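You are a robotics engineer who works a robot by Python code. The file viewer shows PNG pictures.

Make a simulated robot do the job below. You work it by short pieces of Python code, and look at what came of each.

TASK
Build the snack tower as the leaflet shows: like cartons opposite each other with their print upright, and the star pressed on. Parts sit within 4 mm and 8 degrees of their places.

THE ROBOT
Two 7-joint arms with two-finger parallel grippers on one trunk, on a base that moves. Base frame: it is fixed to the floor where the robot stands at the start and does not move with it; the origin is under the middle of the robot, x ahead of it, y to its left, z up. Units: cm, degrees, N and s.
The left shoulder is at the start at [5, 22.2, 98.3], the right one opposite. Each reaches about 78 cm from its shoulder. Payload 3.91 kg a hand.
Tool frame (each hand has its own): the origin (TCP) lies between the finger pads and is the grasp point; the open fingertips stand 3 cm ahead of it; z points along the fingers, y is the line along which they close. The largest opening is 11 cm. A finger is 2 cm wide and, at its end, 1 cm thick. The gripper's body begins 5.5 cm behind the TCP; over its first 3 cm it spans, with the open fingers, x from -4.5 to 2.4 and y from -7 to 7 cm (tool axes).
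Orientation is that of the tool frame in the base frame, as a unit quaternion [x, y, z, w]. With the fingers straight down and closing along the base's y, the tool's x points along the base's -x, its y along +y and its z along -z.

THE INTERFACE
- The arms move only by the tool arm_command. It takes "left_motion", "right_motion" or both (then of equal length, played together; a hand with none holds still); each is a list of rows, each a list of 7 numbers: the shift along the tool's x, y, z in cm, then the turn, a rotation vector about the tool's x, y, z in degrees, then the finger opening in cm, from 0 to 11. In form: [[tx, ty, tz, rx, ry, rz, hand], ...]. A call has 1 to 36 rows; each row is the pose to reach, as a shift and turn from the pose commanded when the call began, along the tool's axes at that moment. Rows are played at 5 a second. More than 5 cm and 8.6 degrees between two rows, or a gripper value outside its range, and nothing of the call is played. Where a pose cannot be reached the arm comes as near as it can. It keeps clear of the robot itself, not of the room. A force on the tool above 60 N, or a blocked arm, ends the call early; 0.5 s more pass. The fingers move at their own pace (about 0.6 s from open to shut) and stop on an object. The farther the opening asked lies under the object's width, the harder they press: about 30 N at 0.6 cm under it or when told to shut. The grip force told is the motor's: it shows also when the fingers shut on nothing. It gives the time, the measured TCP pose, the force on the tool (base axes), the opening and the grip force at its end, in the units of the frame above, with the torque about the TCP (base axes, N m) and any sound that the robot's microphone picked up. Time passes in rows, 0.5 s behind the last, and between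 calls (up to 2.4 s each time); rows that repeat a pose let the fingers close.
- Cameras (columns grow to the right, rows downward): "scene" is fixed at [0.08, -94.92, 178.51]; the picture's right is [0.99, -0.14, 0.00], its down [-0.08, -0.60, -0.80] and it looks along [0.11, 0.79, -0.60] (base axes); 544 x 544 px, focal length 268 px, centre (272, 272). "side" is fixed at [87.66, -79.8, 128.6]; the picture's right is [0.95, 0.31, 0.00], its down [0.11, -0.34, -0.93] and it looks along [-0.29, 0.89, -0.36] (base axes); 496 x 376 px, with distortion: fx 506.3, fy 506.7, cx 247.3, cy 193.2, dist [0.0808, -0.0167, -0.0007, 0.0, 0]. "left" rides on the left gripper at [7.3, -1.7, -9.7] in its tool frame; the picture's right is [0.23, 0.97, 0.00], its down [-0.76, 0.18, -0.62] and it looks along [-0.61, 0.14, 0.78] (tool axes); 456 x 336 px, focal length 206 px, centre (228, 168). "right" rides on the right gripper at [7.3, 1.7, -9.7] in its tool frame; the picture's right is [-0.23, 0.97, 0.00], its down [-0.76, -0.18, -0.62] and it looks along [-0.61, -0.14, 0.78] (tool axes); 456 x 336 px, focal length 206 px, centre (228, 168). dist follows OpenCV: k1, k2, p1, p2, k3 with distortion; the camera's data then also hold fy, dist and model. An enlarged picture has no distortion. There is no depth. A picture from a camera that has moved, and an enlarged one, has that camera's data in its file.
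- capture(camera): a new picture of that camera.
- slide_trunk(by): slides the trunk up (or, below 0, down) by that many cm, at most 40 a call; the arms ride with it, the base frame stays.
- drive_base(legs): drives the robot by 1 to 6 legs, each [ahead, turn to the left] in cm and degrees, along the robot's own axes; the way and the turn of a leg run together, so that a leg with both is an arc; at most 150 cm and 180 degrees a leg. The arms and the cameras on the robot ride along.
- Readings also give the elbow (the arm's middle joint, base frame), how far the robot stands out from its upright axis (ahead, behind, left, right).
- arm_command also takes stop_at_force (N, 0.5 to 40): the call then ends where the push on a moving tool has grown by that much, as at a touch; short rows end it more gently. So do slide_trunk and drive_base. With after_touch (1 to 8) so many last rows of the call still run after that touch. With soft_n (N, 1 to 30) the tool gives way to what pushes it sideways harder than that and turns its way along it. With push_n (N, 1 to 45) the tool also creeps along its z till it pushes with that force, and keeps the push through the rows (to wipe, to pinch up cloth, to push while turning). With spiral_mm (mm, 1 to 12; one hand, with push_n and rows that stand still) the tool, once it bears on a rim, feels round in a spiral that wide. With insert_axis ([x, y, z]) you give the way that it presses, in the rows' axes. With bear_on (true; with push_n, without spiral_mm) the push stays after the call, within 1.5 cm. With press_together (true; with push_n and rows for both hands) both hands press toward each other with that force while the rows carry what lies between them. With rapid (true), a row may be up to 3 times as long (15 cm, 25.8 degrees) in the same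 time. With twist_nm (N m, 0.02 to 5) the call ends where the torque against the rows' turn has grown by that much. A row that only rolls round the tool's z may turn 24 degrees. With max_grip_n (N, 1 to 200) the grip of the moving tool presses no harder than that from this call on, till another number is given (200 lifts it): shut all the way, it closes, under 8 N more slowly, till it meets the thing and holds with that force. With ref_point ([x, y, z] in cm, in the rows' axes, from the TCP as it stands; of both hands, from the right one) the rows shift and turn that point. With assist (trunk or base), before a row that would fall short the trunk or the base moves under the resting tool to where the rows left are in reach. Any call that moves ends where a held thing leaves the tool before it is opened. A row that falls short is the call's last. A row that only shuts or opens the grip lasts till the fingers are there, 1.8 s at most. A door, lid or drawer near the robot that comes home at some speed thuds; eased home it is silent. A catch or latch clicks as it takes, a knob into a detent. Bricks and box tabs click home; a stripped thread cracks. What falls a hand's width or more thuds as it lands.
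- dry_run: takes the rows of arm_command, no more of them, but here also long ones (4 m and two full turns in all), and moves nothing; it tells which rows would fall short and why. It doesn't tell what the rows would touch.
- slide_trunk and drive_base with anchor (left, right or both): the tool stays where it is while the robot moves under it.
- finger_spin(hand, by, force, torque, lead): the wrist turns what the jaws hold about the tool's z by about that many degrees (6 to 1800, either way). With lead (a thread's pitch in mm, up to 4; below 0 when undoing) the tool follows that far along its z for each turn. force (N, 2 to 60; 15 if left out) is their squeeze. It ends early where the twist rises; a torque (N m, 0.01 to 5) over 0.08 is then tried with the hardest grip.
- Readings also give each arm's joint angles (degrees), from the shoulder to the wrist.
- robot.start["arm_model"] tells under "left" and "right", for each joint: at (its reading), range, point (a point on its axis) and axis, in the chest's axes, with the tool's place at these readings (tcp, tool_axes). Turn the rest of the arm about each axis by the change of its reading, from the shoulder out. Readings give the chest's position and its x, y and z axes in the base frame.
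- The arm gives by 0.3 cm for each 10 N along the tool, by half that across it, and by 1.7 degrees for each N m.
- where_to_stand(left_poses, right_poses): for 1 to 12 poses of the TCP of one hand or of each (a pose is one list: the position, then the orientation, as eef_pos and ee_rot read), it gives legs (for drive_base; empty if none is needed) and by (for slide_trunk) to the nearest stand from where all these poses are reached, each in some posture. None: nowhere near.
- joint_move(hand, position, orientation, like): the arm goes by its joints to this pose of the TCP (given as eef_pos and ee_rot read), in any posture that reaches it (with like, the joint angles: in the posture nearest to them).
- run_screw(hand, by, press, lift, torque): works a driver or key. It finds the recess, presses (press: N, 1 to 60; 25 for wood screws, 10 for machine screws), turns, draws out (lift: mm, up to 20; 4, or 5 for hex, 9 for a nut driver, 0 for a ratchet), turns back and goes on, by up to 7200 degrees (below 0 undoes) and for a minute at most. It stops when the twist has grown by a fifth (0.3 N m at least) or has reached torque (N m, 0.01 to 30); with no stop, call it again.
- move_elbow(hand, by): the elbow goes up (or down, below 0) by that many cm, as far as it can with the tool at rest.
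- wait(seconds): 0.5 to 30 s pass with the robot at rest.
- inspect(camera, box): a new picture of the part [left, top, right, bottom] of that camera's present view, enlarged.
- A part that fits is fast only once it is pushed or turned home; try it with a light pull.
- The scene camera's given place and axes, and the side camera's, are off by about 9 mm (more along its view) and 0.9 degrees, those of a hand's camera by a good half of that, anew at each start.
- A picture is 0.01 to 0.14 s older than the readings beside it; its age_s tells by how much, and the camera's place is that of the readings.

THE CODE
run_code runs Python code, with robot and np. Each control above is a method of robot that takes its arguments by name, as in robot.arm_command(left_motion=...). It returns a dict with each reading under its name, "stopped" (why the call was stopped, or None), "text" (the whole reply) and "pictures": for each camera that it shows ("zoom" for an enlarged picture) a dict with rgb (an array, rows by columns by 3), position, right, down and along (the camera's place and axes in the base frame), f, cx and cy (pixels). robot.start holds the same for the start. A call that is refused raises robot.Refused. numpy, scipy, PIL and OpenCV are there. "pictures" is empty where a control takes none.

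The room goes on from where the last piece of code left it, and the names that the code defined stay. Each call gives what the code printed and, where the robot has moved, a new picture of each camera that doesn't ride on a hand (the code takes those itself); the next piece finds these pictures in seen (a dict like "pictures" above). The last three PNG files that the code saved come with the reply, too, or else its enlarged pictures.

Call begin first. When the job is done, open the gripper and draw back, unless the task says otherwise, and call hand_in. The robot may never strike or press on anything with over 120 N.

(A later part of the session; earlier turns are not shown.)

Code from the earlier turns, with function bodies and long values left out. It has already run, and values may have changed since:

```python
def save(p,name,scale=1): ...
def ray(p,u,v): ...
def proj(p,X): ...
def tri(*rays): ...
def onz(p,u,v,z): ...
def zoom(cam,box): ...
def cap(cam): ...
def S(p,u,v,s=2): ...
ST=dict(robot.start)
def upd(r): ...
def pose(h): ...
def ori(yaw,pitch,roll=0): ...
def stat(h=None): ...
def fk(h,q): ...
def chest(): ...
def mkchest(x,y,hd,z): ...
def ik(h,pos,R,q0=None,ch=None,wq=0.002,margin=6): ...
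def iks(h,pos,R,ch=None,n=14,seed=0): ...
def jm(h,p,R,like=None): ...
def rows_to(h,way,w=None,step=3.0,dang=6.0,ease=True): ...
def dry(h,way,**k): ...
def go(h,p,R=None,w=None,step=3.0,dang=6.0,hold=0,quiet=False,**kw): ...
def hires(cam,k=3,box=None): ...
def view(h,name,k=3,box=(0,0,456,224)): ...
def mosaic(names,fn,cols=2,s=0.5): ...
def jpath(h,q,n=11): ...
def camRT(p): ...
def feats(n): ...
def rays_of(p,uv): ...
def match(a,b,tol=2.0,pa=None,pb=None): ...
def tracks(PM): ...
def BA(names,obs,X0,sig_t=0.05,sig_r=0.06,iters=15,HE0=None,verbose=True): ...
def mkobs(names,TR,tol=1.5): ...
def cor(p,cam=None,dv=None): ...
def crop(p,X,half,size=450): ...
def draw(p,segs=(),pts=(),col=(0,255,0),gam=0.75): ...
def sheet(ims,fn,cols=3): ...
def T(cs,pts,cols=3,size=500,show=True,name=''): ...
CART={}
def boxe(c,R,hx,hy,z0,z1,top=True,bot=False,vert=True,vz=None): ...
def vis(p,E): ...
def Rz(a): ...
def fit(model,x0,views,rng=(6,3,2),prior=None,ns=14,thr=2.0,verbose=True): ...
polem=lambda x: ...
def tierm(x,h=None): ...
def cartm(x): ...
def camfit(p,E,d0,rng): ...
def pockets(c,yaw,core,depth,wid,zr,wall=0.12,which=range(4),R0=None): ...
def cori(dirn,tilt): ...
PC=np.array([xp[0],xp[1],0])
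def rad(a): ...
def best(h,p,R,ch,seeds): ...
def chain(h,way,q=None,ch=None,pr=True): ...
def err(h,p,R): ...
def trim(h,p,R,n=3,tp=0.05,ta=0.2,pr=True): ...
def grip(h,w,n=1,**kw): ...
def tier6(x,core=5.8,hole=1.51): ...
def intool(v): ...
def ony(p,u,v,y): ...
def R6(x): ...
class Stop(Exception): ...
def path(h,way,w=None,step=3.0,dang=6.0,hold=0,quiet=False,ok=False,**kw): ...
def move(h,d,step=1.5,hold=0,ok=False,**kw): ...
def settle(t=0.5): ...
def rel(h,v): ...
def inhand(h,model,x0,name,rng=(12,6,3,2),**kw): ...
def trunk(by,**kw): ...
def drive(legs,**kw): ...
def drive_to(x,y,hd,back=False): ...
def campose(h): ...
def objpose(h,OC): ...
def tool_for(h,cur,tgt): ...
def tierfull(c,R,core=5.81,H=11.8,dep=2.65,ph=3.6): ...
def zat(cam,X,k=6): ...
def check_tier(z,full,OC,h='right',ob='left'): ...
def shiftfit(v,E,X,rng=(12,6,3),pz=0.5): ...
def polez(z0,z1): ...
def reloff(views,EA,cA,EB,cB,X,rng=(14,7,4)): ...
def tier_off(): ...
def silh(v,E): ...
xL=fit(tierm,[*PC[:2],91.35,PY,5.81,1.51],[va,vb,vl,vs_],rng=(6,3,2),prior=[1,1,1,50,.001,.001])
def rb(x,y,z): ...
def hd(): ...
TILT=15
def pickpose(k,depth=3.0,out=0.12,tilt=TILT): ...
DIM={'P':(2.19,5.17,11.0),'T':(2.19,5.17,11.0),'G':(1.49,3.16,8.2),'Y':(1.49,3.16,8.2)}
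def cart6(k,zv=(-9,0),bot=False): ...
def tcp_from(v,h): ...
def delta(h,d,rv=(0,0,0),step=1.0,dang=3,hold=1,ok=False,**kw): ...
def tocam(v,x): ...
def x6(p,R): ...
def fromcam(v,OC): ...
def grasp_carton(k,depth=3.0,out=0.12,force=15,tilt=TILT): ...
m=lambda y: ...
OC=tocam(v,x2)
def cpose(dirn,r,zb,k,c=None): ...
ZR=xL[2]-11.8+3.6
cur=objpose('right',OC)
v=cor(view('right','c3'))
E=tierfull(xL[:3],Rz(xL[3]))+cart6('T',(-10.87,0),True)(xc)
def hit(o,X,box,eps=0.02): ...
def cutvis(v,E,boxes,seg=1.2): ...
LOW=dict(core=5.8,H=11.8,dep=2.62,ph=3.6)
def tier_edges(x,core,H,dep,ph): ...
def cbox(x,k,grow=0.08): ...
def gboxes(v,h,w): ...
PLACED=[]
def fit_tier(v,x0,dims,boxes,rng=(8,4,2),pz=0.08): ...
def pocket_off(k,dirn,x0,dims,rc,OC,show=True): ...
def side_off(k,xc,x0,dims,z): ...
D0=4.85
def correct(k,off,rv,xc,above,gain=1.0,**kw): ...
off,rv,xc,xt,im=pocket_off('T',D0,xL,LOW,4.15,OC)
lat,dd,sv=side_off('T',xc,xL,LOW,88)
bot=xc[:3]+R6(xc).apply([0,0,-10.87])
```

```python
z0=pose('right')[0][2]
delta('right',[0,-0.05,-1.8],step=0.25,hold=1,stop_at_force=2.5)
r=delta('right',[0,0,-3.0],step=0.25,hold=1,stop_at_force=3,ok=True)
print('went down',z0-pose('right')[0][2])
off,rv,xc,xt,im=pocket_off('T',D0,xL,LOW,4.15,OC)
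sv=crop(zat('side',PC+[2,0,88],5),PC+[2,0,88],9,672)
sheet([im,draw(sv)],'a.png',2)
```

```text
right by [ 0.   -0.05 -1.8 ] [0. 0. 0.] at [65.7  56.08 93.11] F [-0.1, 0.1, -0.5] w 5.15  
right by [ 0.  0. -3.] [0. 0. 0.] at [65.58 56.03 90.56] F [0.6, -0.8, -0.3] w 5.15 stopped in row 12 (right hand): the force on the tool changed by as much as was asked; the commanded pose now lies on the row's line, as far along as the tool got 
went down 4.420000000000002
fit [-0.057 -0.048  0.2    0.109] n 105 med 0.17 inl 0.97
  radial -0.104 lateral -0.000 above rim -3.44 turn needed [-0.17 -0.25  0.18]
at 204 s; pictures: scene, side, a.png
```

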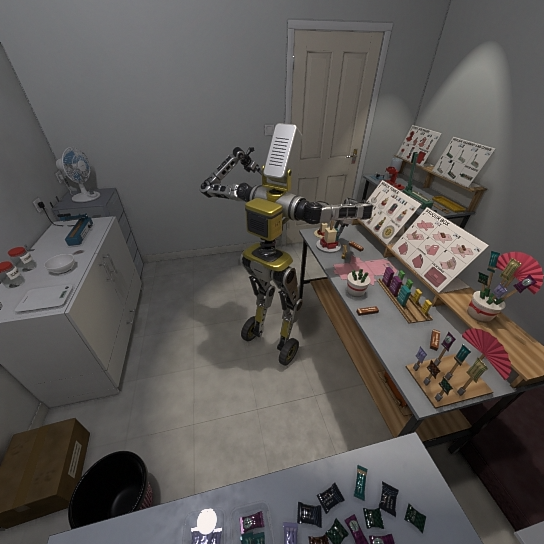

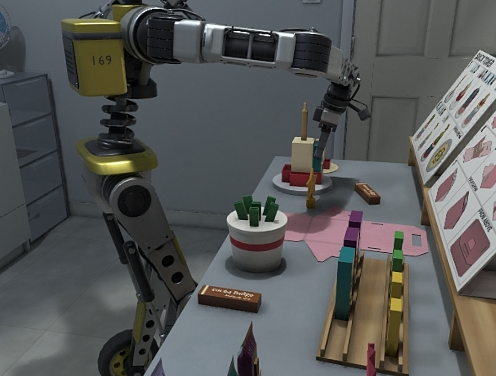

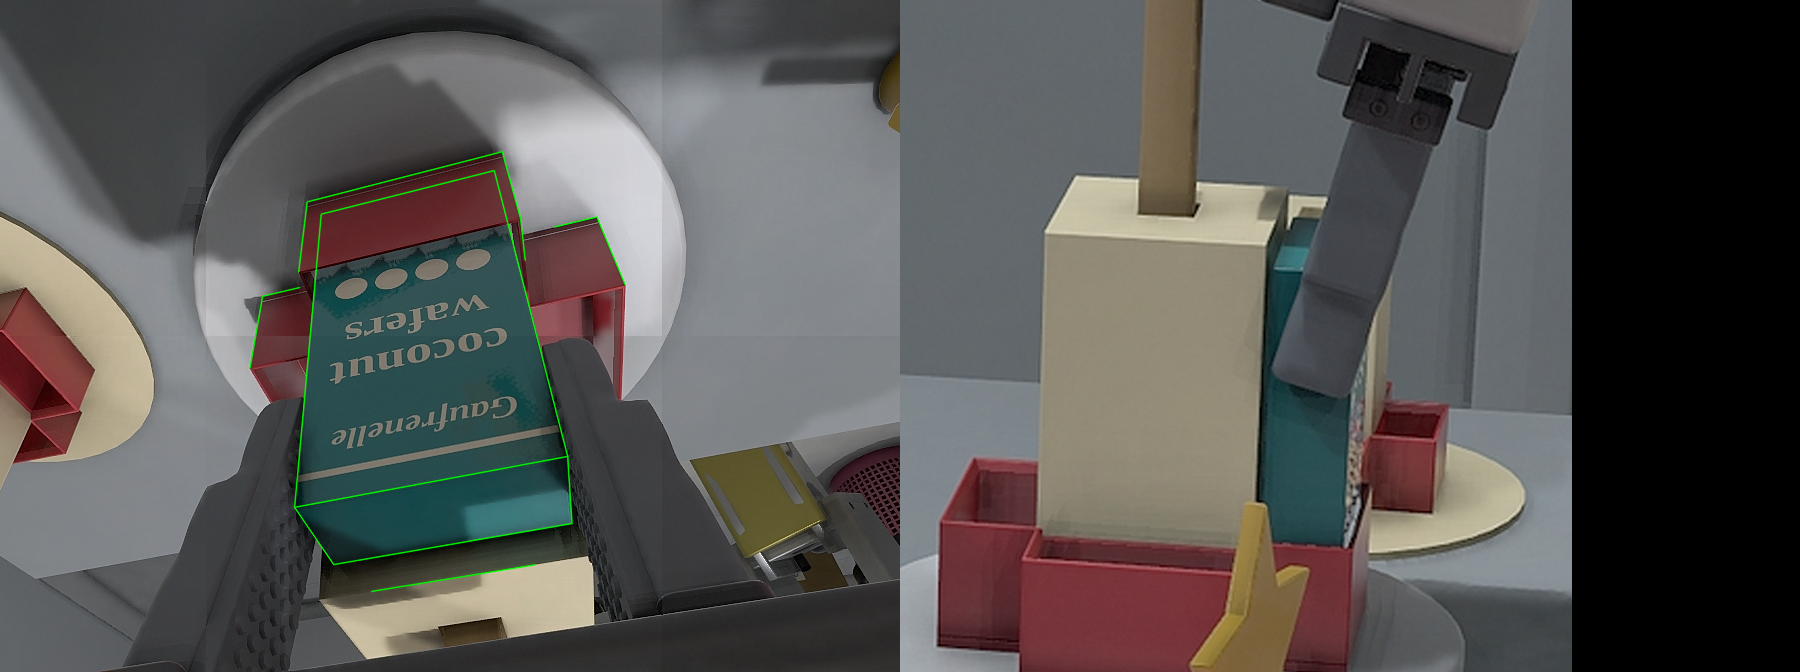

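```python
def release(k,dirn,xc,w=6.4):
    grip('right',w,3)
    zt=pose('right')[1].apply([0,0,1])
    delta('right',-5*zt,step=0.8,hold=0,stop_at_force=4)
    PLACED.append((k,xc))
    P=pose('right')[0]; delta('right',2*rad(dirn)+[0,0,max(4,108-P[2])],step=2.5,hold=0)
release('T2',D0,xc)
def to_rack(k,dirs,w=6.4):
    path('right',[(np.array([72,48,114.]),cori(dirs[0],TILT))]+[(np.array([72,45,115.]),cori(d,TILT)) for d in dirs[1:]],w=w,dang=7,quiet=True)
    drive_to(17,14,20,back=True)
    p,R=pickpose(k); print(dry('right',[(p+[0,0,16],R),(p,R)]))
    path('right',[(p+[-2,0,18],R),(p+[0,0,7],R)],dang=7,hold=2)
to_rack('T1',[D0,290,207])
sv=crop(zat('side',PC+[2,0,88],5),PC+[2,0,88],9,672); sheet([draw(sv)],'a.png',1)
```

```text
right grip w 6.35 g 0.0 F [0.0, -0.3, 0.0] p [65.58, 56.03, 90.55] None
right by [1.3  0.1  4.83] [0. 0. 0.] at [66.95 56.23 95.47] F [0.2, 0.0, 0.2] w 6.35  
right by [ 1.99  0.17 12.53] [0. 0. 0.] at [ 68.88  56.42 108.03] F [0.0, 0.9, 0.1] w 6.35  
base [17.78, 36.2, 88.2] chest [17.67, 36.11, 119.83] L [-18.78, 71.83, 121.41] R [51.49, 79.6, 115.11] w 11.01 6.35 None
base [17.2, 14.58, 87.9] chest [16.95, 14.28, 119.85] L [-19.41, 50.02, 121.54] R [50.81, 57.74, 114.96] w 11.01 6.35 None
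base [17.21, 14.45, 20.1] chest [16.96, 14.28, 119.85] L [36.3, 61.56, 121.47] R [69.96, -0.65, 115.0] w 11.01 6.35 None
every row is in reach
right at [79.59 -4.83 96.47] err [-0.05   0.106  0.03 ] [-0.07  0.18  0.05] F [0.0, 0.2, -1.0] w 6.35 g 0.1 J [98.5, 60.9, -111.1, 85.8, 84.4, -66.0, 45.7]
at 225 s; pictures: scene, side, a.png
```

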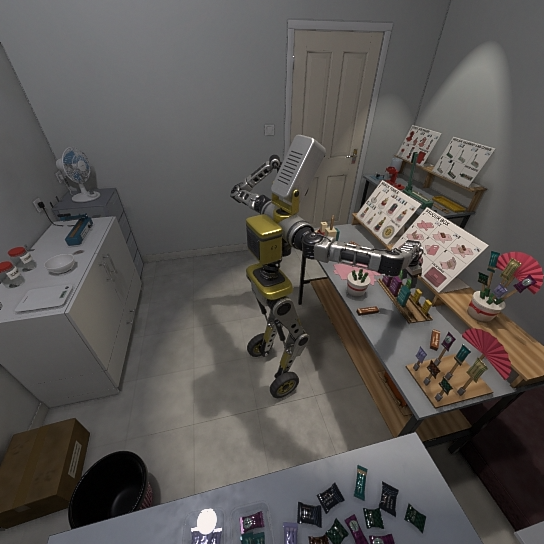

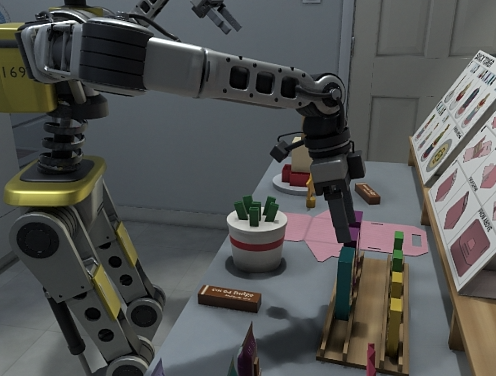

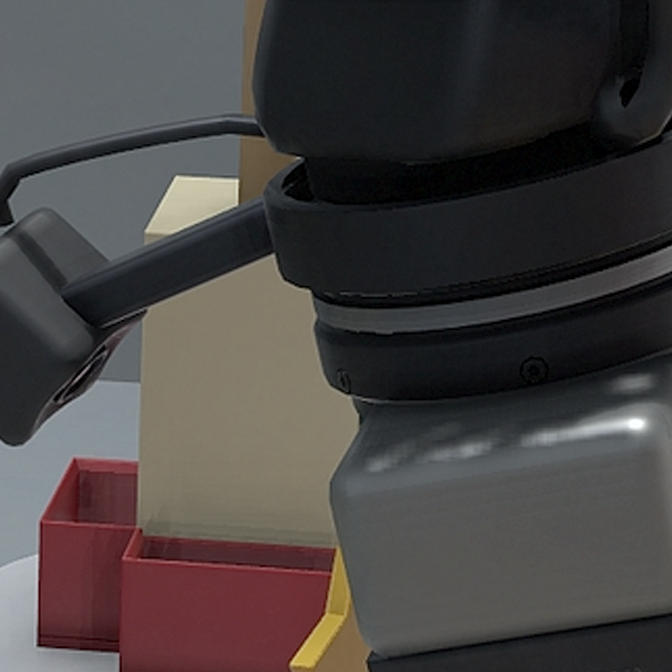

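```python
def grasp_carton(k,depth=3.0,out=0.12,force=15,tilt=TILT):
    v=cor(view('right','c1')); x0=np.r_[CART[k]['x'][:4],0,0]
    x=fit(cart6(k,(-DIM[k[0]][2]+2.2,0)),x0,[v],rng=(10,5,3,2),prior=[1,1,1,5,.01,.01]); print('  seen - known',x-x0)
    assert np.abs(x-x0)[:3].max()<0.5
    d=180+x[3]; R=cori(d,tilt); p=x[:3]+out*rad(d)-[0,0,depth]-3*R.apply([0,0,1])
    P,Q=tcp_from(v,'right'); dd=p-P; rv=np.degrees((R*Q.inv()).as_rotvec())
    delta('right',[dd[0],dd[1],dd[2]+depth+1],rv,step=1.5,hold=0)
    delta('right',[0,0,-depth-1],step=0.5,stop_at_force=3)
    grip('right',0,6,max_grip_n=force)
    assert abs(ST['right_width']-DIM[k[0]][1])<0.4
    delta('right',[0,0,3],step=0.6,hold=2)
    v=cor(view('right','c2')); P2,Q2=tcp_from(v,'right')
    x1=x6(P2+Q2.apply(R.inv().apply(x[:3]-p)),Q2*R.inv()*R6(x))
    x2=fit(cart6(k,(-DIM[k[0]][2],-3),True),x1,[v],rng=(12,6,3,2),prior=[1,1,1,5,.3,.3]); print('  in hand - expected',x2-x1)
    sheet([draw(v,vis(v,cart6(k,(-DIM[k[0]][2],0),True)(x2)))[:,250:1150]],'a.png',1)
    assert np.abs(x2-x1)[:3].max()<0.4 and np.abs(x2-x1)[3:].max()<2
    return tocam(v,x2)
def to_tower(stand=(18,36,45)):
    delta('right',[0,0,104-pose('right')[0][2]],step=1.5,hold=0)
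    R=pose('right')[1]
    path('right',[(pose('right')[0]+[-2,0,10],R),([71,-2,115.5],R)],step=2,quiet=True)
    drive_to(*stand); stat('right')
OC=grasp_carton('T1')
to_tower()
DN=D0+180
cur=objpose('right',OC)
way=[(np.array([62,47,115.]),cori(195,TILT)),tool_for('right',cur,cpose(DN,6.5,103.5,'T')),tool_for('right',cur,cpose(DN,5,84.2,'T')),tool_for('right',cur,cpose(DN,4.15,79.8,'T'))]
print(dry('right',way)); o=chain('right',way)
```

```text
fit [80.665 -5.138 89.538  1.358 -0.004  0.006] n 84 med 0.26 inl 0.81
  seen - known [ 0.129 -0.222 -0.004  0.027 -0.004  0.006]
right by [ 0.16 -0.15 -3.01] [ 0.08 -0.08 -0.06] at [79.69 -5.21 93.37] F [0.1, -0.2, 0.3] w 6.35  
right by [ 0.  0. -4.] [0. 0. 0.] at [79.87 -5.01 89.33] F [-0.1, -0.2, -0.8] w 6.35  
right grip w 5.16 g 14.6 F [0.3, 0.5, 3.1] p [79.76, -5.05, 89.41] None
right by [0. 0. 3.] [0. 0. 0.] at [79.99 -5.1  92.48] F [-0.4, -0.2, -0.4] w 5.16  
fit [80.569 -5.043 92.415  1.067  0.183 -0.114] n 97 med 0.27 inl 0.87
  in hand - expected [-0.172 -0.083 -0.069 -0.245  0.271  0.097]
right by [ 0.    0.   11.52] [0. 0. 0.] at [ 79.88  -5.08 103.95] F [0.8, -0.7, -0.3] w 5.16  
base [17.1, 14.15, 87.6] chest [17.01, 14.39, 119.74] L [-19.18, 50.49, 121.65] R [52.89, 57.74, 115.72] w 11.01 5.16 None
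base [18.03, 36.04, 87.4] chest [17.95, 36.03, 119.77] L [-18.27, 72.07, 121.49] R [53.71, 79.61, 115.7] w 11.01 5.16 None
base [17.95, 36.08, 44.9] chest [17.93, 36.04, 119.78] L [15.82, 87.11, 121.5] R [73.81, 43.69, 115.58] w 11.01 5.16 None
right p [ 73.81  43.69 115.58] q [-0.223  0.966  0.029  0.129] F [-0.6, -0.3, 0.1] w 5.16 g 14.3 J [121.3, 65.0, -102.0, 103.4, 93.8, -94.7, 55.7] elb [64.49, 14.13, 127.13]
base [17.95, 36.08, 44.9] chest [17.93, 36.04, 119.78] out [48.3, 29.3, 57.7, 54.9] stopped None t 244.2
every row is in reach
[ 124.   56. -101.  120.  100.  -96.   92.] 0.0 elb [ 65.  18. 130.] wr [ 57.  46. 133.]
[ 122.   31. -100.  113.  105.  -93.  118.] 0.0 elb [ 63.  30. 134.] wr [ 48.  55. 133.]
[ 101.   30. -115.  116.   78.  -77.  128.] 0.0 elb [ 65.  33. 124.] wr [ 50.  55. 113.]
[  96.   29. -119.  113.   72.  -73.  128.] 0.0 elb [ 65.  34. 122.] wr [ 51.  55. 109.]
at 244 s; pictures: scene, side, a.png
```

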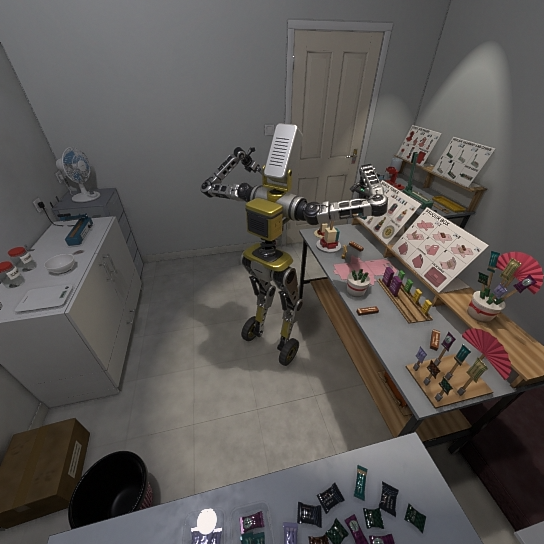

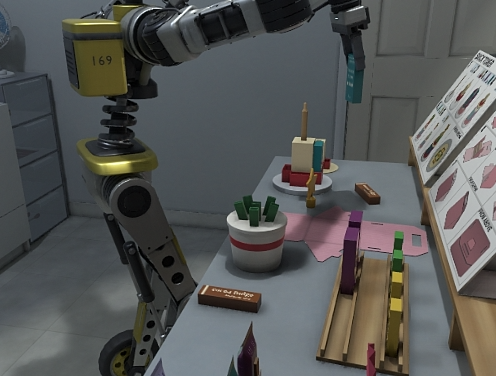

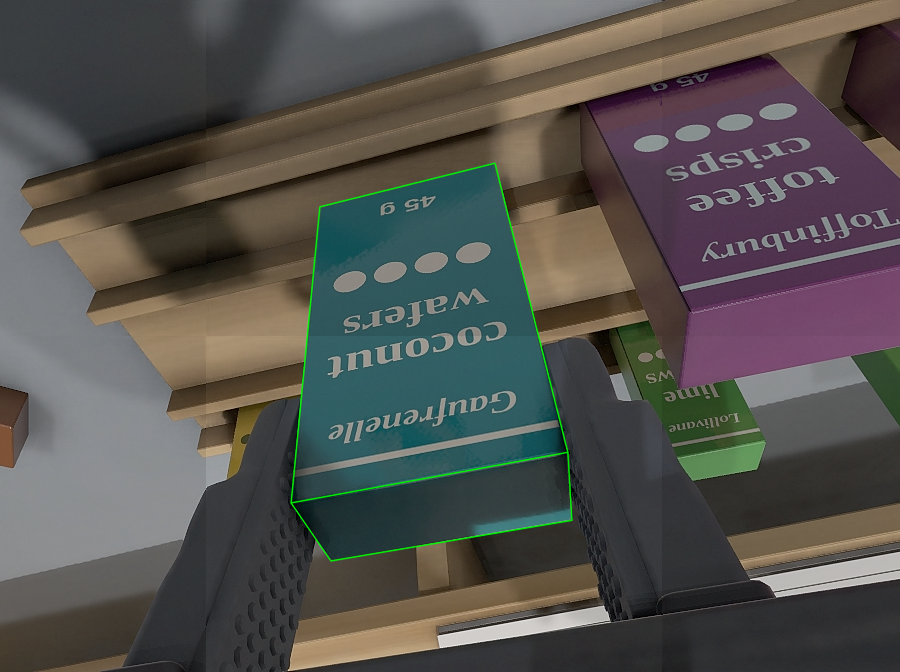

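```python
def hover(k,dirn,via,OC,x0,dims,rc,zclear=103.5,out=0.85):
    zr=x0[2]-dims['H']+dims['ph']
    cur=objpose('right',OC)
    path('right',via+[tool_for('right',cur,cpose(dirn,rc+2.3,zclear,k,x0))],dang=6,step=2.5,quiet=True)
    cur=objpose('right',OC)
    go('right',*tool_for('right',cur,cpose(dirn,rc+out+.3,x0[2]+1,k,x0)),step=1.5,hold=1,quiet=True)
    cur=objpose('right',OC)
    go('right',*tool_for('right',cur,cpose(dirn,rc+out,zr+1.2,k,x0)),step=1,hold=2,stop_at_force=3)
    return pocket_off(k,dirn,x0,dims,rc,OC)
RC=4.09
off,rv,xc,xt,im=hover('T',DN,[(np.array([62,47,115.]),cori(195,TILT))],OC,xL,LOW,RC)
correct('T',off,rv,xc,0.9)
off,rv,xc,xt,im=pocket_off('T',DN,xL,LOW,RC,OC)
sv=crop(zat('side',PC+[-2,0,88],6),PC+[-2,0,88],8,672)
sheet([im,draw(sv)],'a.png',2)
```

```text
right at [55.   55.53 95.2 ] err [0.064 0.043 0.142] [ 0.17 -0.02 -0.05] F [-0.1, 0.3, -0.3] w 5.16 g 14.7 J [101.1, 30.0, -115.0, 116.0, 77.5, -77.2, 127.3]  
fit [ 0.167 -0.154  0.12   0.044] n 125 med 0.2 inl 0.85
  radial 0.763 lateral -0.265 above rim 1.13 turn needed [-0.24  0.07  0.22]
right by [ 0.8  -0.16 -0.23] [-0.24  0.07  0.22] at [55.74 55.37 94.99] F [-0.3, 0.2, 0.7] w 5.16  
fit [ 0.023 -0.122  0.074  0.115] n 151 med 0.33 inl 0.86
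  radial 0.018 lateral 0.038 above rim 0.89 turn needed [ 0.28 -0.07 -0.22]
at 253 s; pictures: scene, side, a.png
```

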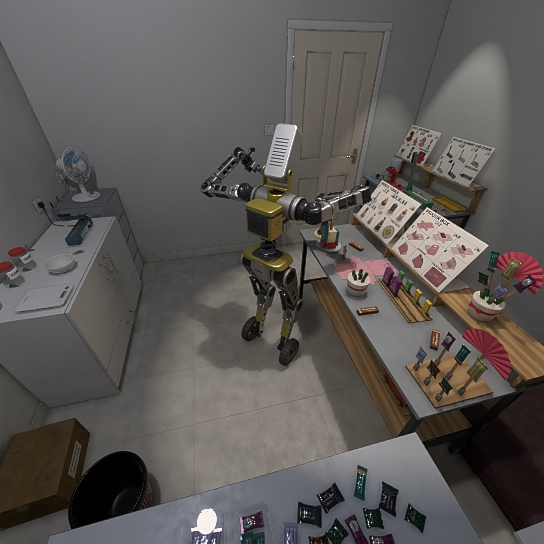

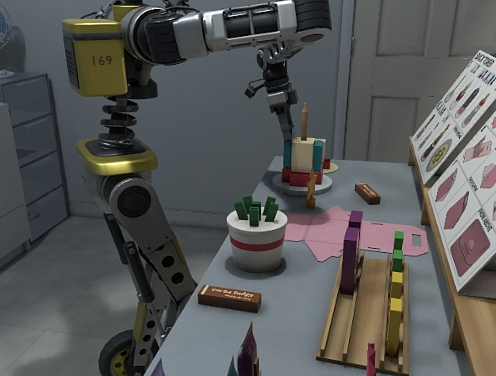

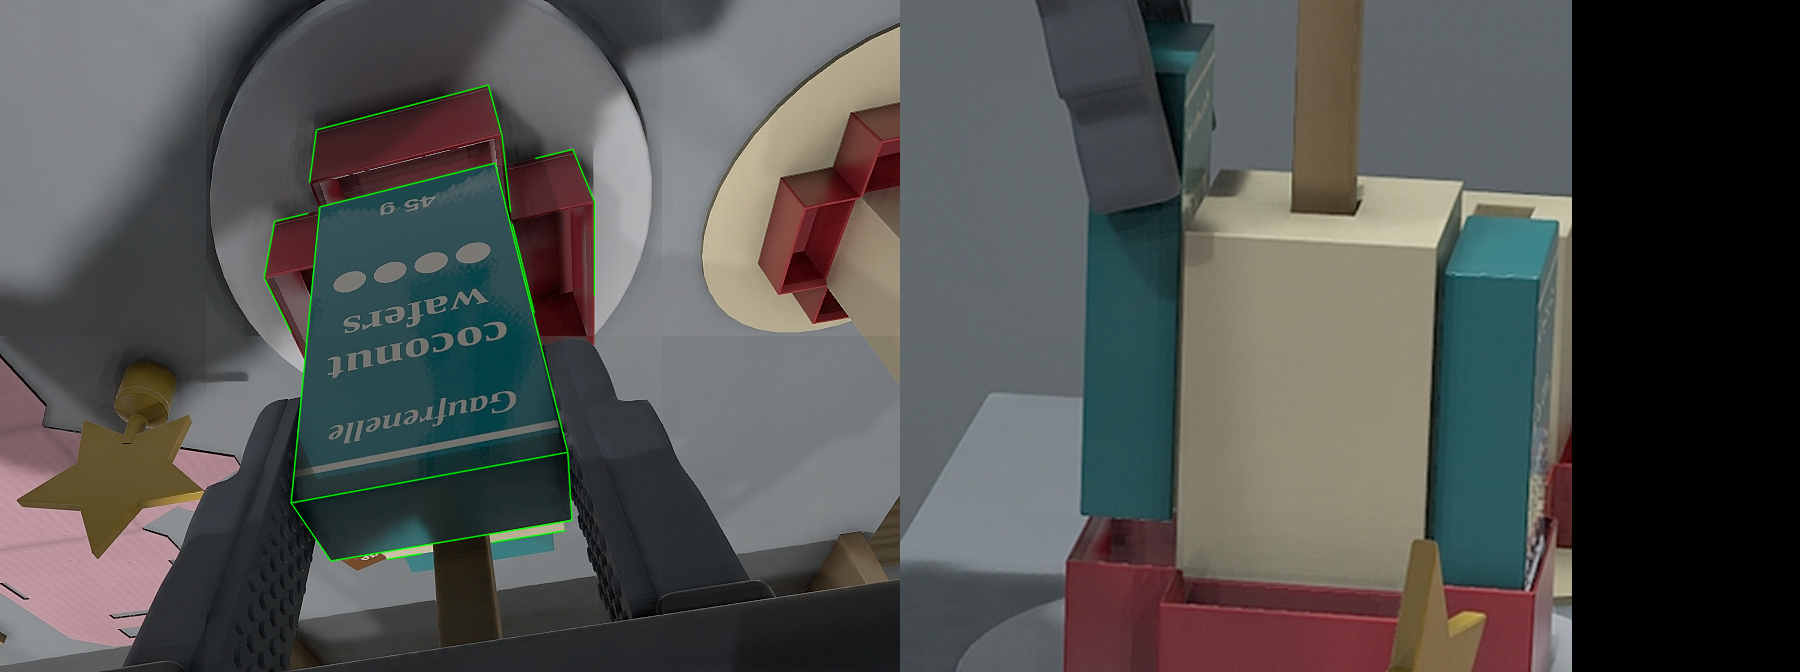

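```python
def insert(k,dirn,off,x0,dims,rc,OC):
    z0=pose('right')[0][2]; ph=dims['ph']
    delta('right',[-off[0]*.8,-off[1]*.8,-0.3],step=0.3,hold=1,stop_at_force=2.5)
    delta('right',[0,0,-(off[2]+0.6)],step=0.25,hold=0,stop_at_force=2.5)
    r=delta('right',[0,0,-(ph-0.9+0.5)],step=0.25,hold=1,stop_at_force=3,ok=True)
    print('went down',z0-pose('right')[0][2])
    return pocket_off(k,dirn,x0,dims,rc,OC)
off,rv,xc,xt,im=insert('T',DN,off,xL,LOW,RC,OC)
sv=crop(zat('side',PC+[-2,0,90],5),PC+[-2,0,90],9,672)
sheet([im,draw(sv)],'a.png',2)
assert off[2]<-3.2
release('T1',DN,xc)
```

```text
right by [ 0.01  0.03 -0.3 ] [0. 0. 0.] at [55.75 55.27 94.58] F [0.4, 0.2, 0.2] w 5.16  
right by [ 0.    0.   -1.49] [0. 0. 0.] at [55.79 55.24 93.15] F [0.9, 0.4, -1.1] w 5.16  
right by [ 0.   0.  -3.2] [0. 0. 0.] at [55.88 55.32 90.52] F [0.0, 0.3, -0.2] w 5.16 stopped in row 13 (right hand): the force on the tool changed by as much as was asked; the commanded pose now lies on the row's line, as far along as the tool got 
went down 4.469999999999999
fit [ 0.048 -0.143  0.21   0.164] n 121 med 0.16 inl 0.97
  radial -0.051 lateral 0.030 above rim -3.44 turn needed [ 0.3  -0.03 -0.21]
right grip w 6.36 g 0.1 F [-0.4, 0.2, 1.2] p [55.89, 55.31, 90.51] None
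right by [-1.29 -0.08  4.83] [0. 0. 0.] at [54.64 55.32 95.36] F [0.4, -0.5, 0.6] w 6.36  
right by [-1.99 -0.17 12.64] [0. 0. 0.] at [ 52.54  55.07 108.05] F [0.2, 0.2, 0.9] w 6.36
at 264 s; pictures: scene, side, a.png
```

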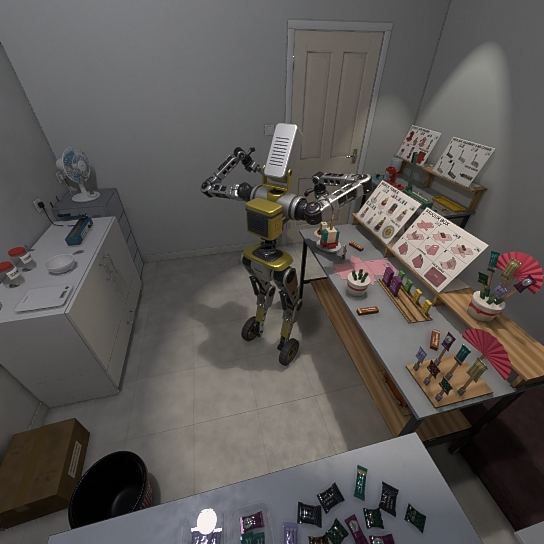

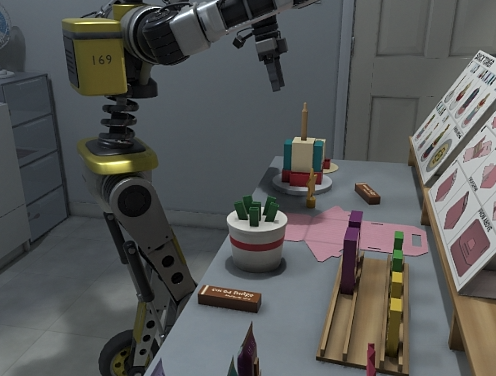

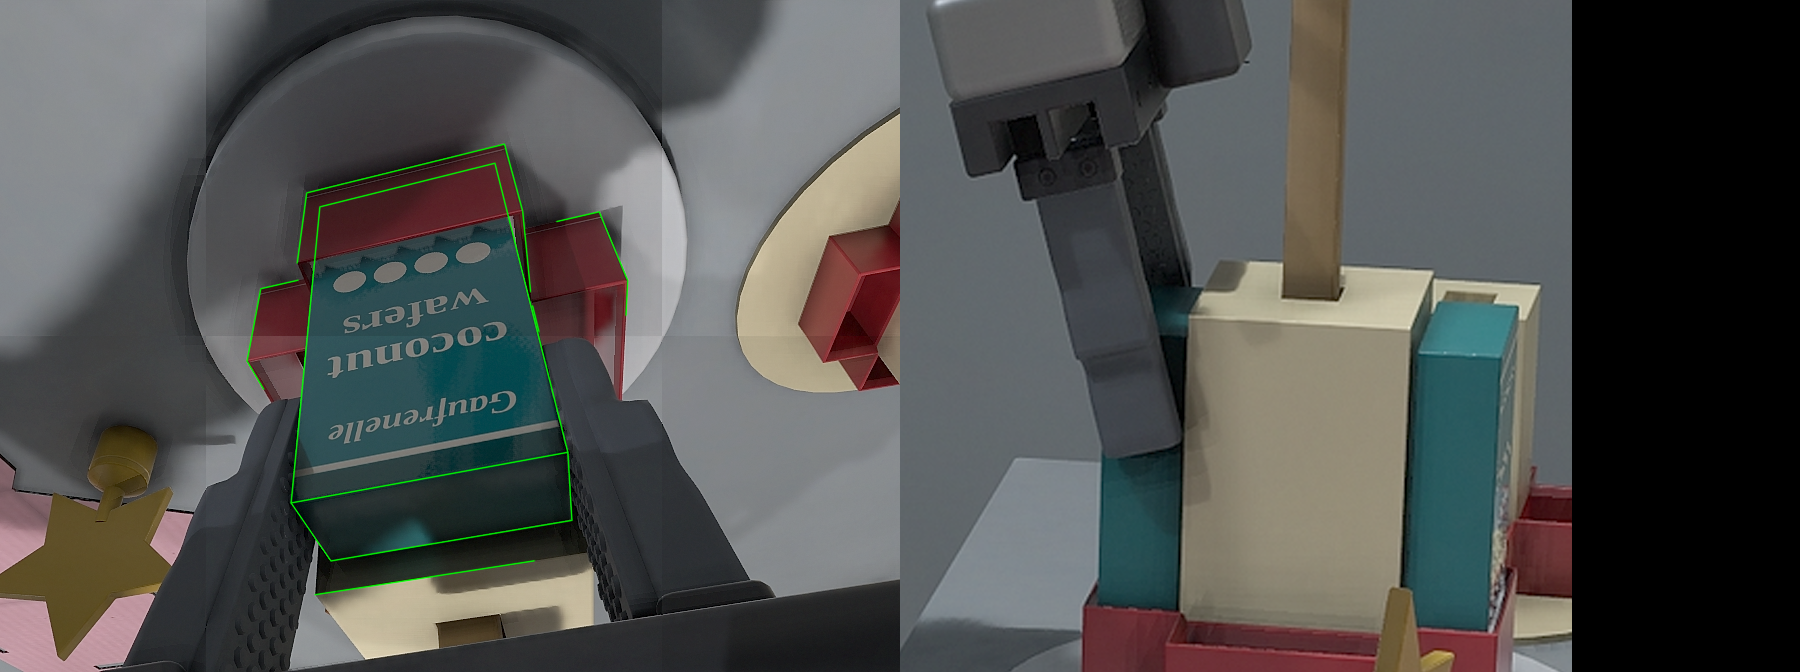

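```python
def tp(dirn,r,z): return (np.array([xL[0],xL[1],z])+r*rad(dirn),cori(dirn,TILT))
path('right',[([56,52,114],cori(185,TILT)),([68,45,115],cori(207,TILT))],quiet=True)
DL,DR=D0+90,D0+270
for nm,way in [('right',[tp(DR,9,115),tp(DR,6,100),tp(DR,5.1,90.4)]),
  ('left cw',[([62,52,115],cori(160,TILT)),tp(DL,7.5,114.5),tp(DL,6,100),tp(DL,5.1,90.4)]),
  ('left ccw',[([72,46,115],cori(290,TILT)),([70,56,115],cori(10,TILT)),tp(DL,7.5,114.5),tp(DL,6,100),tp(DL,5.1,90.4)])]:
    print(nm,dry('right',way)); o=chain('right',way)
```

```text
right every row is in reach
[114.  65. -90. 118. 108. -89.   5.] 0.0 elb [ 65.  14. 126.] wr [ 62.  42. 133.]
[  97.   62. -101.  121.   88.  -69.    9.] 0.0 elb [ 66.  17. 121.] wr [ 62.  45. 118.]
[  85.   58. -107.  115.   75.  -57.   11.] 0.0 elb [ 66.  19. 118.] wr [ 61.  46. 109.]
left cw right hand would fall short: row 8 (row 8: joint 3, 7 at its end (1 is at the shoulder); short by 4.8 cm and 1.0 degrees; another posture of the arm reaches the last pose; with assist the robot looks for a place from which the rows are in reach)
[ 120.   40. -102.  106.  102. -101.  127.] 0.0 elb [ 64.  26. 132.] wr [ 57.  54. 133.]
[ 128.    5. -134.   66.  139.  -93.  169.] 0.0 elb [ 55.  40. 137.] wr [ 60.  68. 133.]
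[ 118.    4. -144.   74.  138.  -73.  169.] 0.9 elb [ 57.  42. 133.] wr [ 60.  67. 118.]
[ 105.    4. -144.   69.  132.  -66.  169.] 1.71 elb [ 59.  43. 126.] wr [ 61.  66. 109.]
left ccw right hand would fall short: row 9, 10, 11, 12, 15 (row 9: joint 3, 7 at its end (1 is at the shoulder); short by 0.6 cm and 44.0 degrees; another posture of the arm reaches the last pose; with assist the robot looks for a place from which the rows are in reach)
[109.  64. -90.  94. 108. -94. -32.] 0.0 elb [ 65.  15. 125.] wr [ 74.  41. 133.]
[ 103.   34.  -87.   63.  110. -110. -111.] 0.0 elb [ 66.  30. 126.] wr [ 75.  57. 133.]
[ 105.   17.  -89.   73.  103. -112. -169.] 2.22 elb [ 62.  39. 128.] wr [ 58.  67. 133.]
[  89.   21.  -91.   79.   90. -103. -169.] 1.17 elb [ 63.  38. 119.] wr [ 59.  66. 118.]
[  86.   20. -105.   78.   90.  -87. -169.] 1.27 elb [ 63.  38. 117.] wr [ 59.  65. 109.]
at 266 s; pictures: scene, side
```

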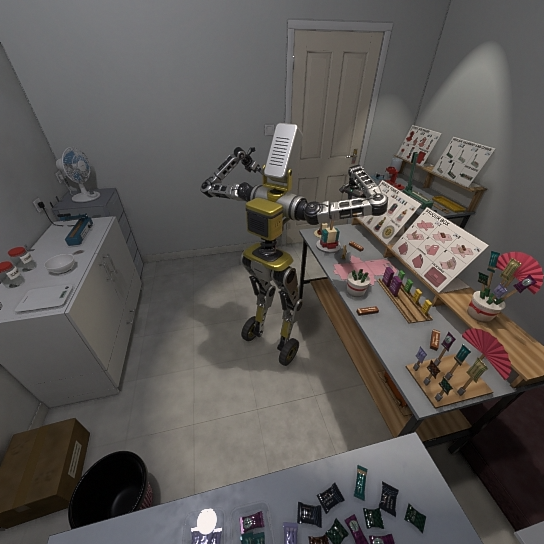

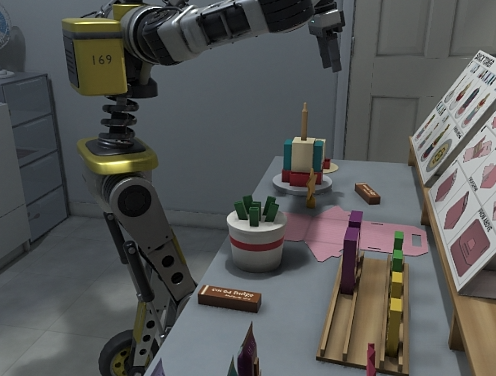

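```python
for st_ in [(12,62,15,119),(12,66,25,119),(10,70,20,119),(16,60,30,119)]:
    print(st_); o=chain('right',[tp(DL+40,7.5,114.5),tp(DL,7.5,114.5),tp(DL,6,100),tp(DL,5.1,90.4)],[120,45,-102,100,100,-98,110],mkchest(*st_))
to_rack('P2',[207])
OC=grasp_carton('P2',out=0.2)
to_tower()
```

```text
(12, 62, 15, 119)
[ 121.   28. -101.  103.  106.  -99.  131.] 0.0 elb [ 48.  36. 133.] wr [ 52.  65. 133.]
[ 119.   18. -106.   80.  112. -103.  157.] 0.0 elb [ 49.  41. 132.] wr [ 60.  68. 133.]
[ 106.   22. -113.   89.  101.  -88.  163.] 0.0 elb [ 52.  40. 126.] wr [ 60.  67. 118.]
[  96.   21. -118.   87.   93.  -79.  164.] 0.0 elb [ 52.  41. 121.] wr [ 60.  66. 109.]
(12, 66, 25, 119)
[ 126.   50. -103.  118.  106. -103.  135.] 0.0 elb [ 51.  36. 131.] wr [ 52.  65. 133.]
[ 123.   41. -108.   98.  111. -105.  163.] 0.0 elb [ 52.  40. 132.] wr [ 60.  68. 133.]
[ 109.   44. -116.  106.   97.  -89.  167.] 0.0 elb [ 54.  39. 126.] wr [ 60.  67. 118.]
[  95.   45. -116.  103.   85.  -82.  169.] 0.0 elb [ 55.  40. 120.] wr [ 60.  66. 109.]
(10, 70, 20, 119)
[ 124.   50. -103.  114.  103. -103.  125.] 0.0 elb [ 46.  36. 130.] wr [ 52.  65. 133.]
[ 121.   39. -108.   93.  107. -106.  154.] 0.0 elb [ 48.  42. 131.] wr [ 60.  68. 133.]
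[ 108.   43. -115.  100.   95.  -90.  159.] 0.0 elb [ 50.  40. 125.] wr [ 60.  67. 118.]
[  97.   42. -120.   98.   87.  -79.  161.] 0.0 elb [ 50.  41. 121.] wr [ 60.  66. 109.]
(16, 60, 30, 119)
[ 128.   43. -103.  120.  112. -101.  148.] 0.0 elb [ 57.  36. 133.] wr [ 52.  65. 133.]
[ 137.   32. -125.  102.  124.  -94.  169.] 0.0 elb [ 55.  40. 137.] wr [ 60.  68. 133.]
[ 130.   26. -144.  109.  119.  -67.  169.] 0.76 elb [ 56.  44. 135.] wr [ 60.  67. 119.]
[ 114.   28. -144.  104.  110.  -61.  169.] 2.15 elb [ 60.  45. 129.] wr [ 62.  66. 109.]
base [18.13, 35.87, 87.0] chest [17.96, 35.98, 120.05] L [-17.91, 72.51, 121.67] R [49.99, 81.07, 113.89] w 11.01 6.36 None
base [16.58, 14.21, 86.6] chest [16.72, 14.11, 119.91] L [-19.09, 50.66, 121.5] R [48.74, 59.0, 113.86] w 11.01 6.36 None
base [16.87, 14.04, 19.5] chest [16.72, 14.13, 119.91] L [36.52, 61.25, 121.4] R [70.53, 2.11, 113.93] w 11.01 6.36 None
every row is in reach
right at [79.54  3.14 96.54] err [0.088 0.064 0.091] [ 0.03 -0.06  0.2 ] F [0.4, 0.8, 0.0] w 6.36 g 0.0 J [94.7, 48.8, -106.8, 82.4, 82.5, -68.1, 54.4]  
fit [80.395  2.989 89.635  0.742 -0.     0.007] n 84 med 0.26 inl 0.94
  seen - known [ 0.047 -0.108  0.083 -0.566 -0.     0.007]
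right by [-0.12 -0.17 -3.06] [-0.04  0.06 -0.89] at [79.41  2.86 93.42] F [-0.7, -0.3, 0.2] w 6.36  
right by [ 0.  0. -4.] [0. 0. 0.] at [79.41  2.81 89.39] F [0.4, -0.7, 1.2] w 6.36  
right grip w 5.13 g 14.5 F [0.1, -0.6, -0.2] p [79.41, 2.81, 89.38] None
right by [0. 0. 3.] [0. 0. 0.] at [79.46  2.93 92.41] F [0.7, 0.0, 0.1] w 5.13  
fit [80.373  2.842 92.698  0.763  0.113 -0.419] n 96 med 0.17 inl 0.89
  in hand - expected [-0.085 -0.081  0.058  0.195  0.13  -0.389]
right by [ 0.    0.   11.59] [0. 0. 0.] at [ 79.38   3.03 103.9 ] F [-0.3, 0.6, -0.2] w 5.13  
base [16.62, 14.26, 86.9] chest [16.69, 14.04, 119.87] L [-19.2, 50.59, 121.47] R [52.67, 57.86, 115.6] w 11.01 5.13 None
base [18.24, 35.84, 86.9] chest [18.01, 35.97, 119.91] L [-17.94, 72.47, 121.53] R [53.79, 79.76, 115.46] w 11.01 5.13 None
base [17.73, 36.24, 45.6] chest [17.99, 35.96, 119.91] L [14.86, 87.03, 121.55] R [73.73, 45.39, 115.48] w 11.01 5.13 None
right p [ 73.73  45.39 115.48] q [-0.229  0.965  0.031  0.128] F [-0.1, -0.2, -0.1] w 5.13 g 15.3 J [117.9, 63.8, -98.5, 102.3, 92.9, -95.5, 56.4] elb [65.04, 15.4, 126.66]
base [17.73, 36.24, 45.6] chest [17.99, 35.96, 119.91] out [48.9, 29.3, 57.7, 54.5] stopped None t 296.2
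at 296 s; pictures: scene, side, a.png
```

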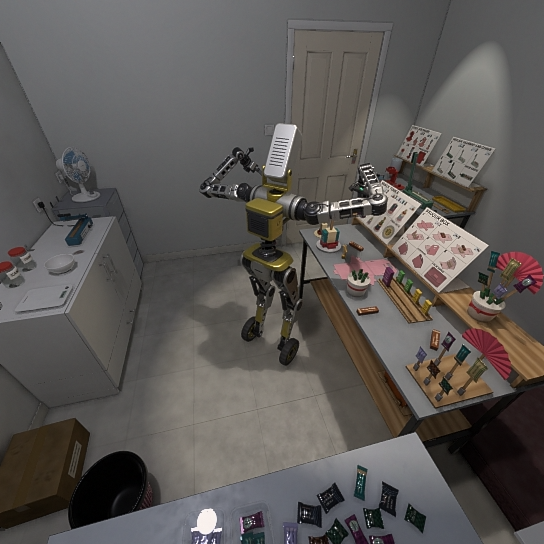

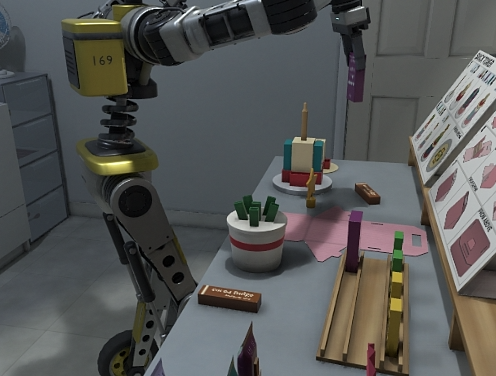

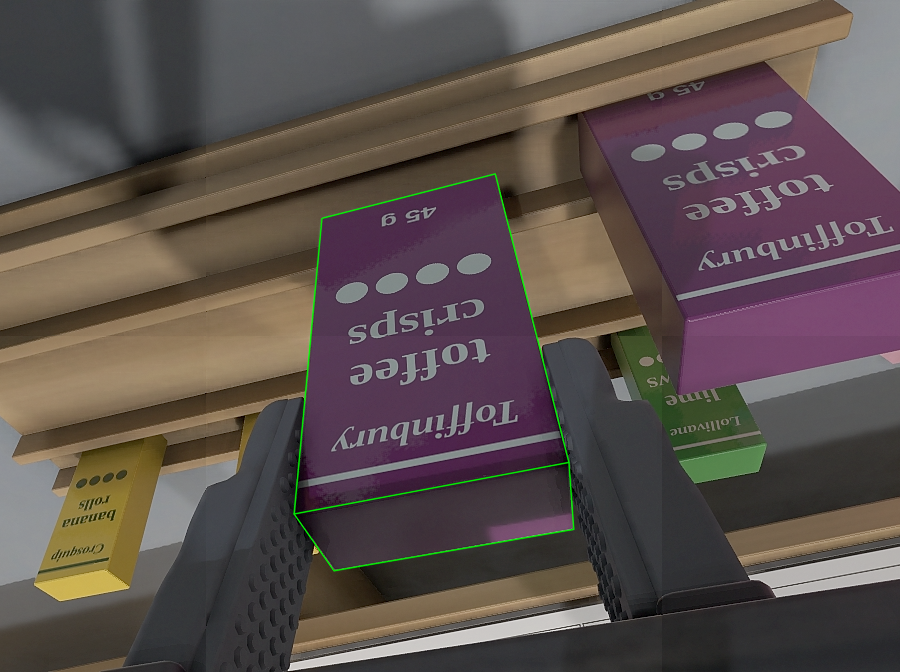

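```python
off,rv,xc,xt,im=hover('P',DR,[(np.array([66,45,115.]),cori(250,TILT))],OC,xL,LOW,RC)
correct('P',off,rv,xc,0.9)
off,rv,xc,xt,im=pocket_off('P',DR,xL,LOW,RC,OC)
sv=crop(zat('side',PC+[0,-3,88],6),PC+[0,-3,88],8,672)
sheet([im,draw(sv)],'a.png',2)
```

```text
right at [61.12 49.86 94.96] err [ 0.06   0.023 -0.206] [0.05 0.04 0.03] F [-0.1, -0.5, -1.4] w 5.13 g 15.3 J [93.0, 62.3, -106.4, 120.4, 81.4, -63.1, 10.4]  
fit [0.065 0.032 0.026 0.164] n 104 med 0.1 inl 0.97
  radial 0.946 lateral -0.065 above rim 1.17 turn needed [0.01 0.04 0.16]
right by [-0.01  0.95 -0.27] [0.01 0.04 0.16] at [61.14 50.8  94.85] F [-0.7, 0.5, 0.2] w 5.13  
fit [ 0.083  0.015 -0.022  0.119] n 115 med 0.24 inl 0.83
  radial -0.105 lateral 0.053 above rim 1.03 turn needed [ 0.01 -0.08  0.17]
at 306 s; pictures: scene, side, a.png
```

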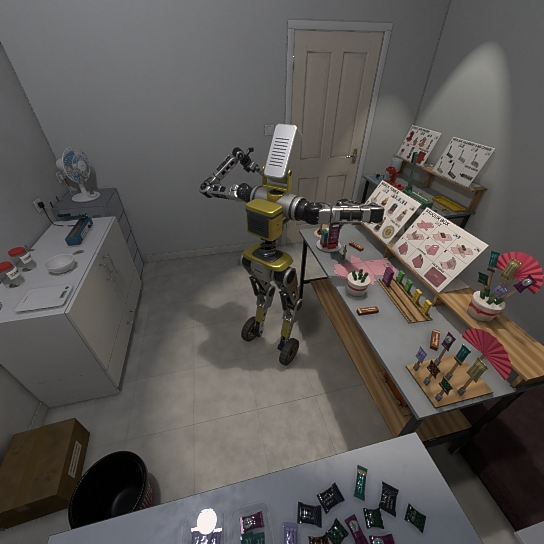

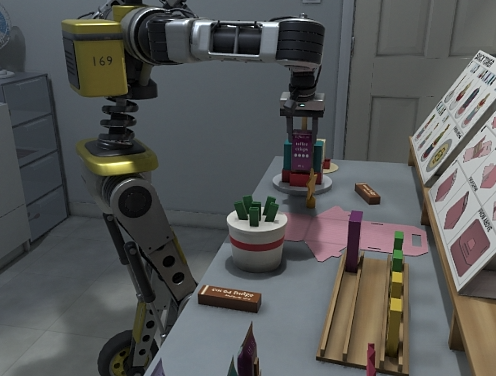

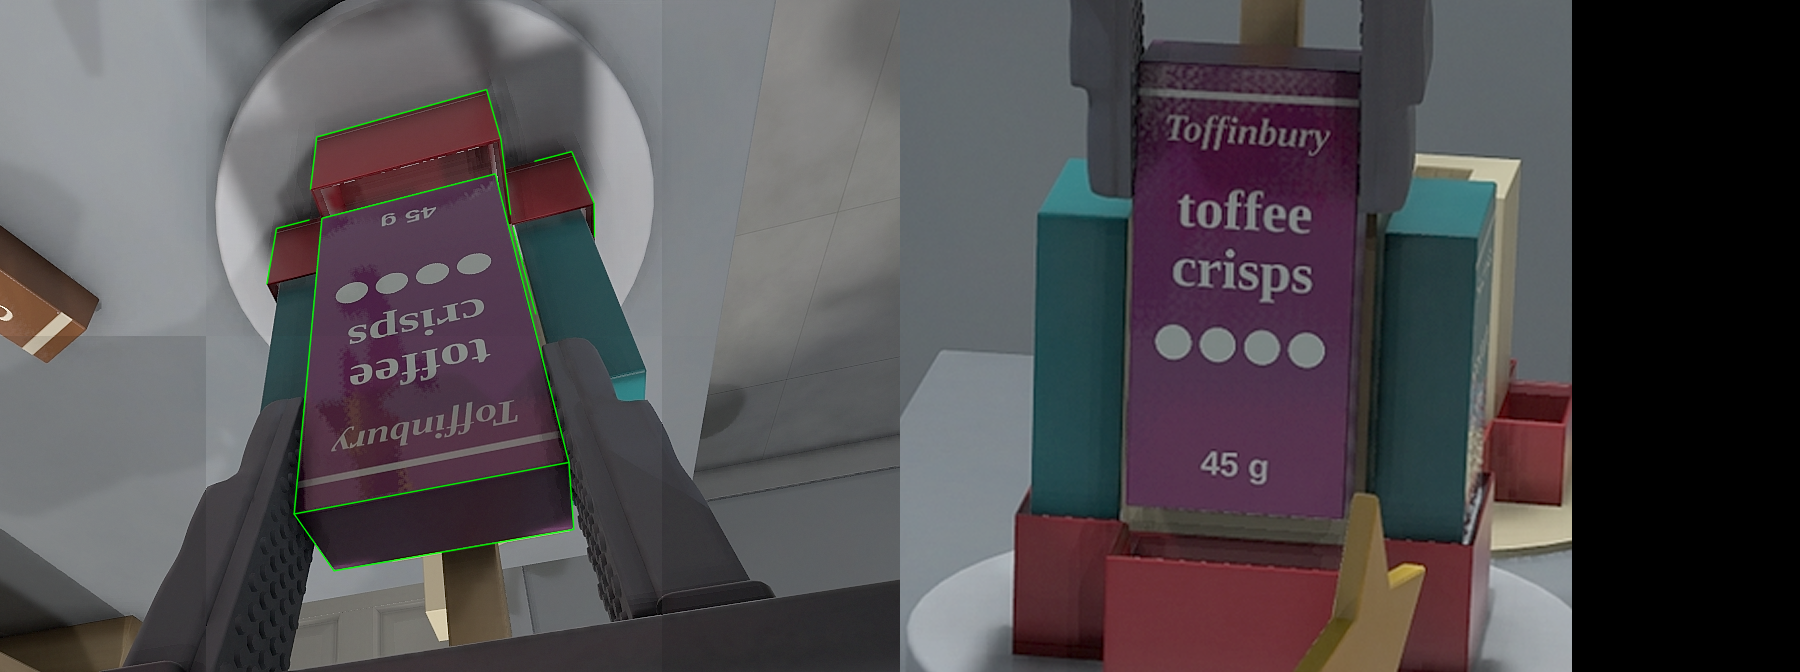

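```python
off,rv,xc,xt,im=insert('P',DR,off*[.7,.7,1],xL,LOW,RC,OC)
sv=crop(zat('side',PC+[0,-2,88],5),PC+[0,-2,88],9,672)
sheet([im,draw(sv)],'b.png',2)
assert off[2]<-3.2
release('P2',DR,xc)
def to_rack(k,dirs,w=6.4,stand=(17,14,20)):
    P=pose('right')[0]
    path('right',[(np.array([P[0],P[1],113.]),pose('right')[1])]+[(np.array([72,45,115.]),cori(d,TILT)) for d in dirs],w=w,dang=7,quiet=True)
    drive_to(*stand,back=True)
    p,R=pickpose(k); print(dry('right',[(p+[0,0,16],R),(p,R)]))
    path('right',[(p+[-2,0,18],R),(p+[0,0,7],R)],dang=7,hold=2)
to_rack('P1',[207])
OC=grasp_carton('P1',out=0.2)
```

```text
right by [-0.02 -0.06 -0.3 ] [0. 0. 0.] at [61.09 50.75 94.57] F [0.1, 0.3, 0.3] w 5.13  
right by [ 0.    0.   -1.63] [0. 0. 0.] at [60.96 50.75 92.86] F [-0.2, 0.2, -1.1] w 5.13  
right by [ 0.   0.  -3.2] [0. 0. 0.] at [60.99 50.76 90.51] F [0.1, -0.3, 1.3] w 5.13 stopped in row 12 (right hand): the force on the tool changed by as much as was asked; the commanded pose now lies on the row's line, as far along as the tool got 
went down 4.339999999999989
fit [ 0.068 -0.042  0.159  0.069] n 123 med 0.16 inl 0.98
  radial -0.026 lateral -0.005 above rim -3.42 turn needed [ 0.01 -0.06  0.14]
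right grip w 6.36 g 0.1 F [0.4, 0.4, -0.2] p [60.98, 50.77, 90.51] None
right by [ 0.09 -1.25  4.84] [0. 0. 0.] at [61.02 49.55 95.37] F [-0.4, -0.3, -0.1] w 6.36  
right by [ 0.17 -1.99 12.63] [0. 0. 0.] at [ 61.21  47.48 107.84] F [0.0, -0.3, -0.2] w 6.36  
base [18.14, 35.65, 88.3] chest [17.83, 36.04, 120.03] L [-18.84, 71.55, 121.52] R [51.63, 79.47, 115.08] w 11.01 6.36 None
base [17.25, 13.84, 88.3] chest [17.23, 13.85, 120.03] L [-19.54, 49.39, 121.47] R [51.02, 57.15, 115.06] w 11.01 6.36 None
base [17.57, 13.82, 20.1] chest [17.23, 13.88, 120.03] L [36.63, 61.26, 121.38] R [70.0, -1.24, 115.02] w 11.01 6.36 None
every row is in reach
right at [79.28 11.02 96.33] err [ 0.    -0.075 -0.102] [-0.04  0.41 -0.02] F [-0.6, -0.3, 0.3] w 6.36 g 0.0 J [91.2, 37.4, -103.3, 77.6, 80.5, -70.8, 62.1]  
fit [80.305 11.007 89.635  0.697  0.004  0.003] n 84 med 0.3 inl 0.92
  seen - known [ 0.129 -0.107  0.1   -0.479  0.004  0.003]
right by [-0.06 -0.02 -3.03] [ 0.12 -0.25 -0.44] at [79.32 10.83 93.35] F [1.2, 0.3, -0.8] w 6.36  
right by [ 0.  0. -4.] [0. 0. 0.] at [79.29 10.76 89.44] F [0.0, -0.3, -0.1] w 6.36  
right grip w 5.15 g 14.5 F [0.1, 0.3, -0.1] p [79.29, 10.78, 89.46] None
right by [0. 0. 3.] [0. 0. 0.] at [79.29 10.95 92.48] F [-0.1, -1.2, -0.5] w 5.15  
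fit [80.177 10.746 92.635  0.927  0.113 -0.386] n 96 med 0.22 inl 0.95
  in hand - expected [-0.095 -0.081  0.033  0.13   0.034 -0.217]
at 337 s; pictures: scene, side, b.png, a.png
```

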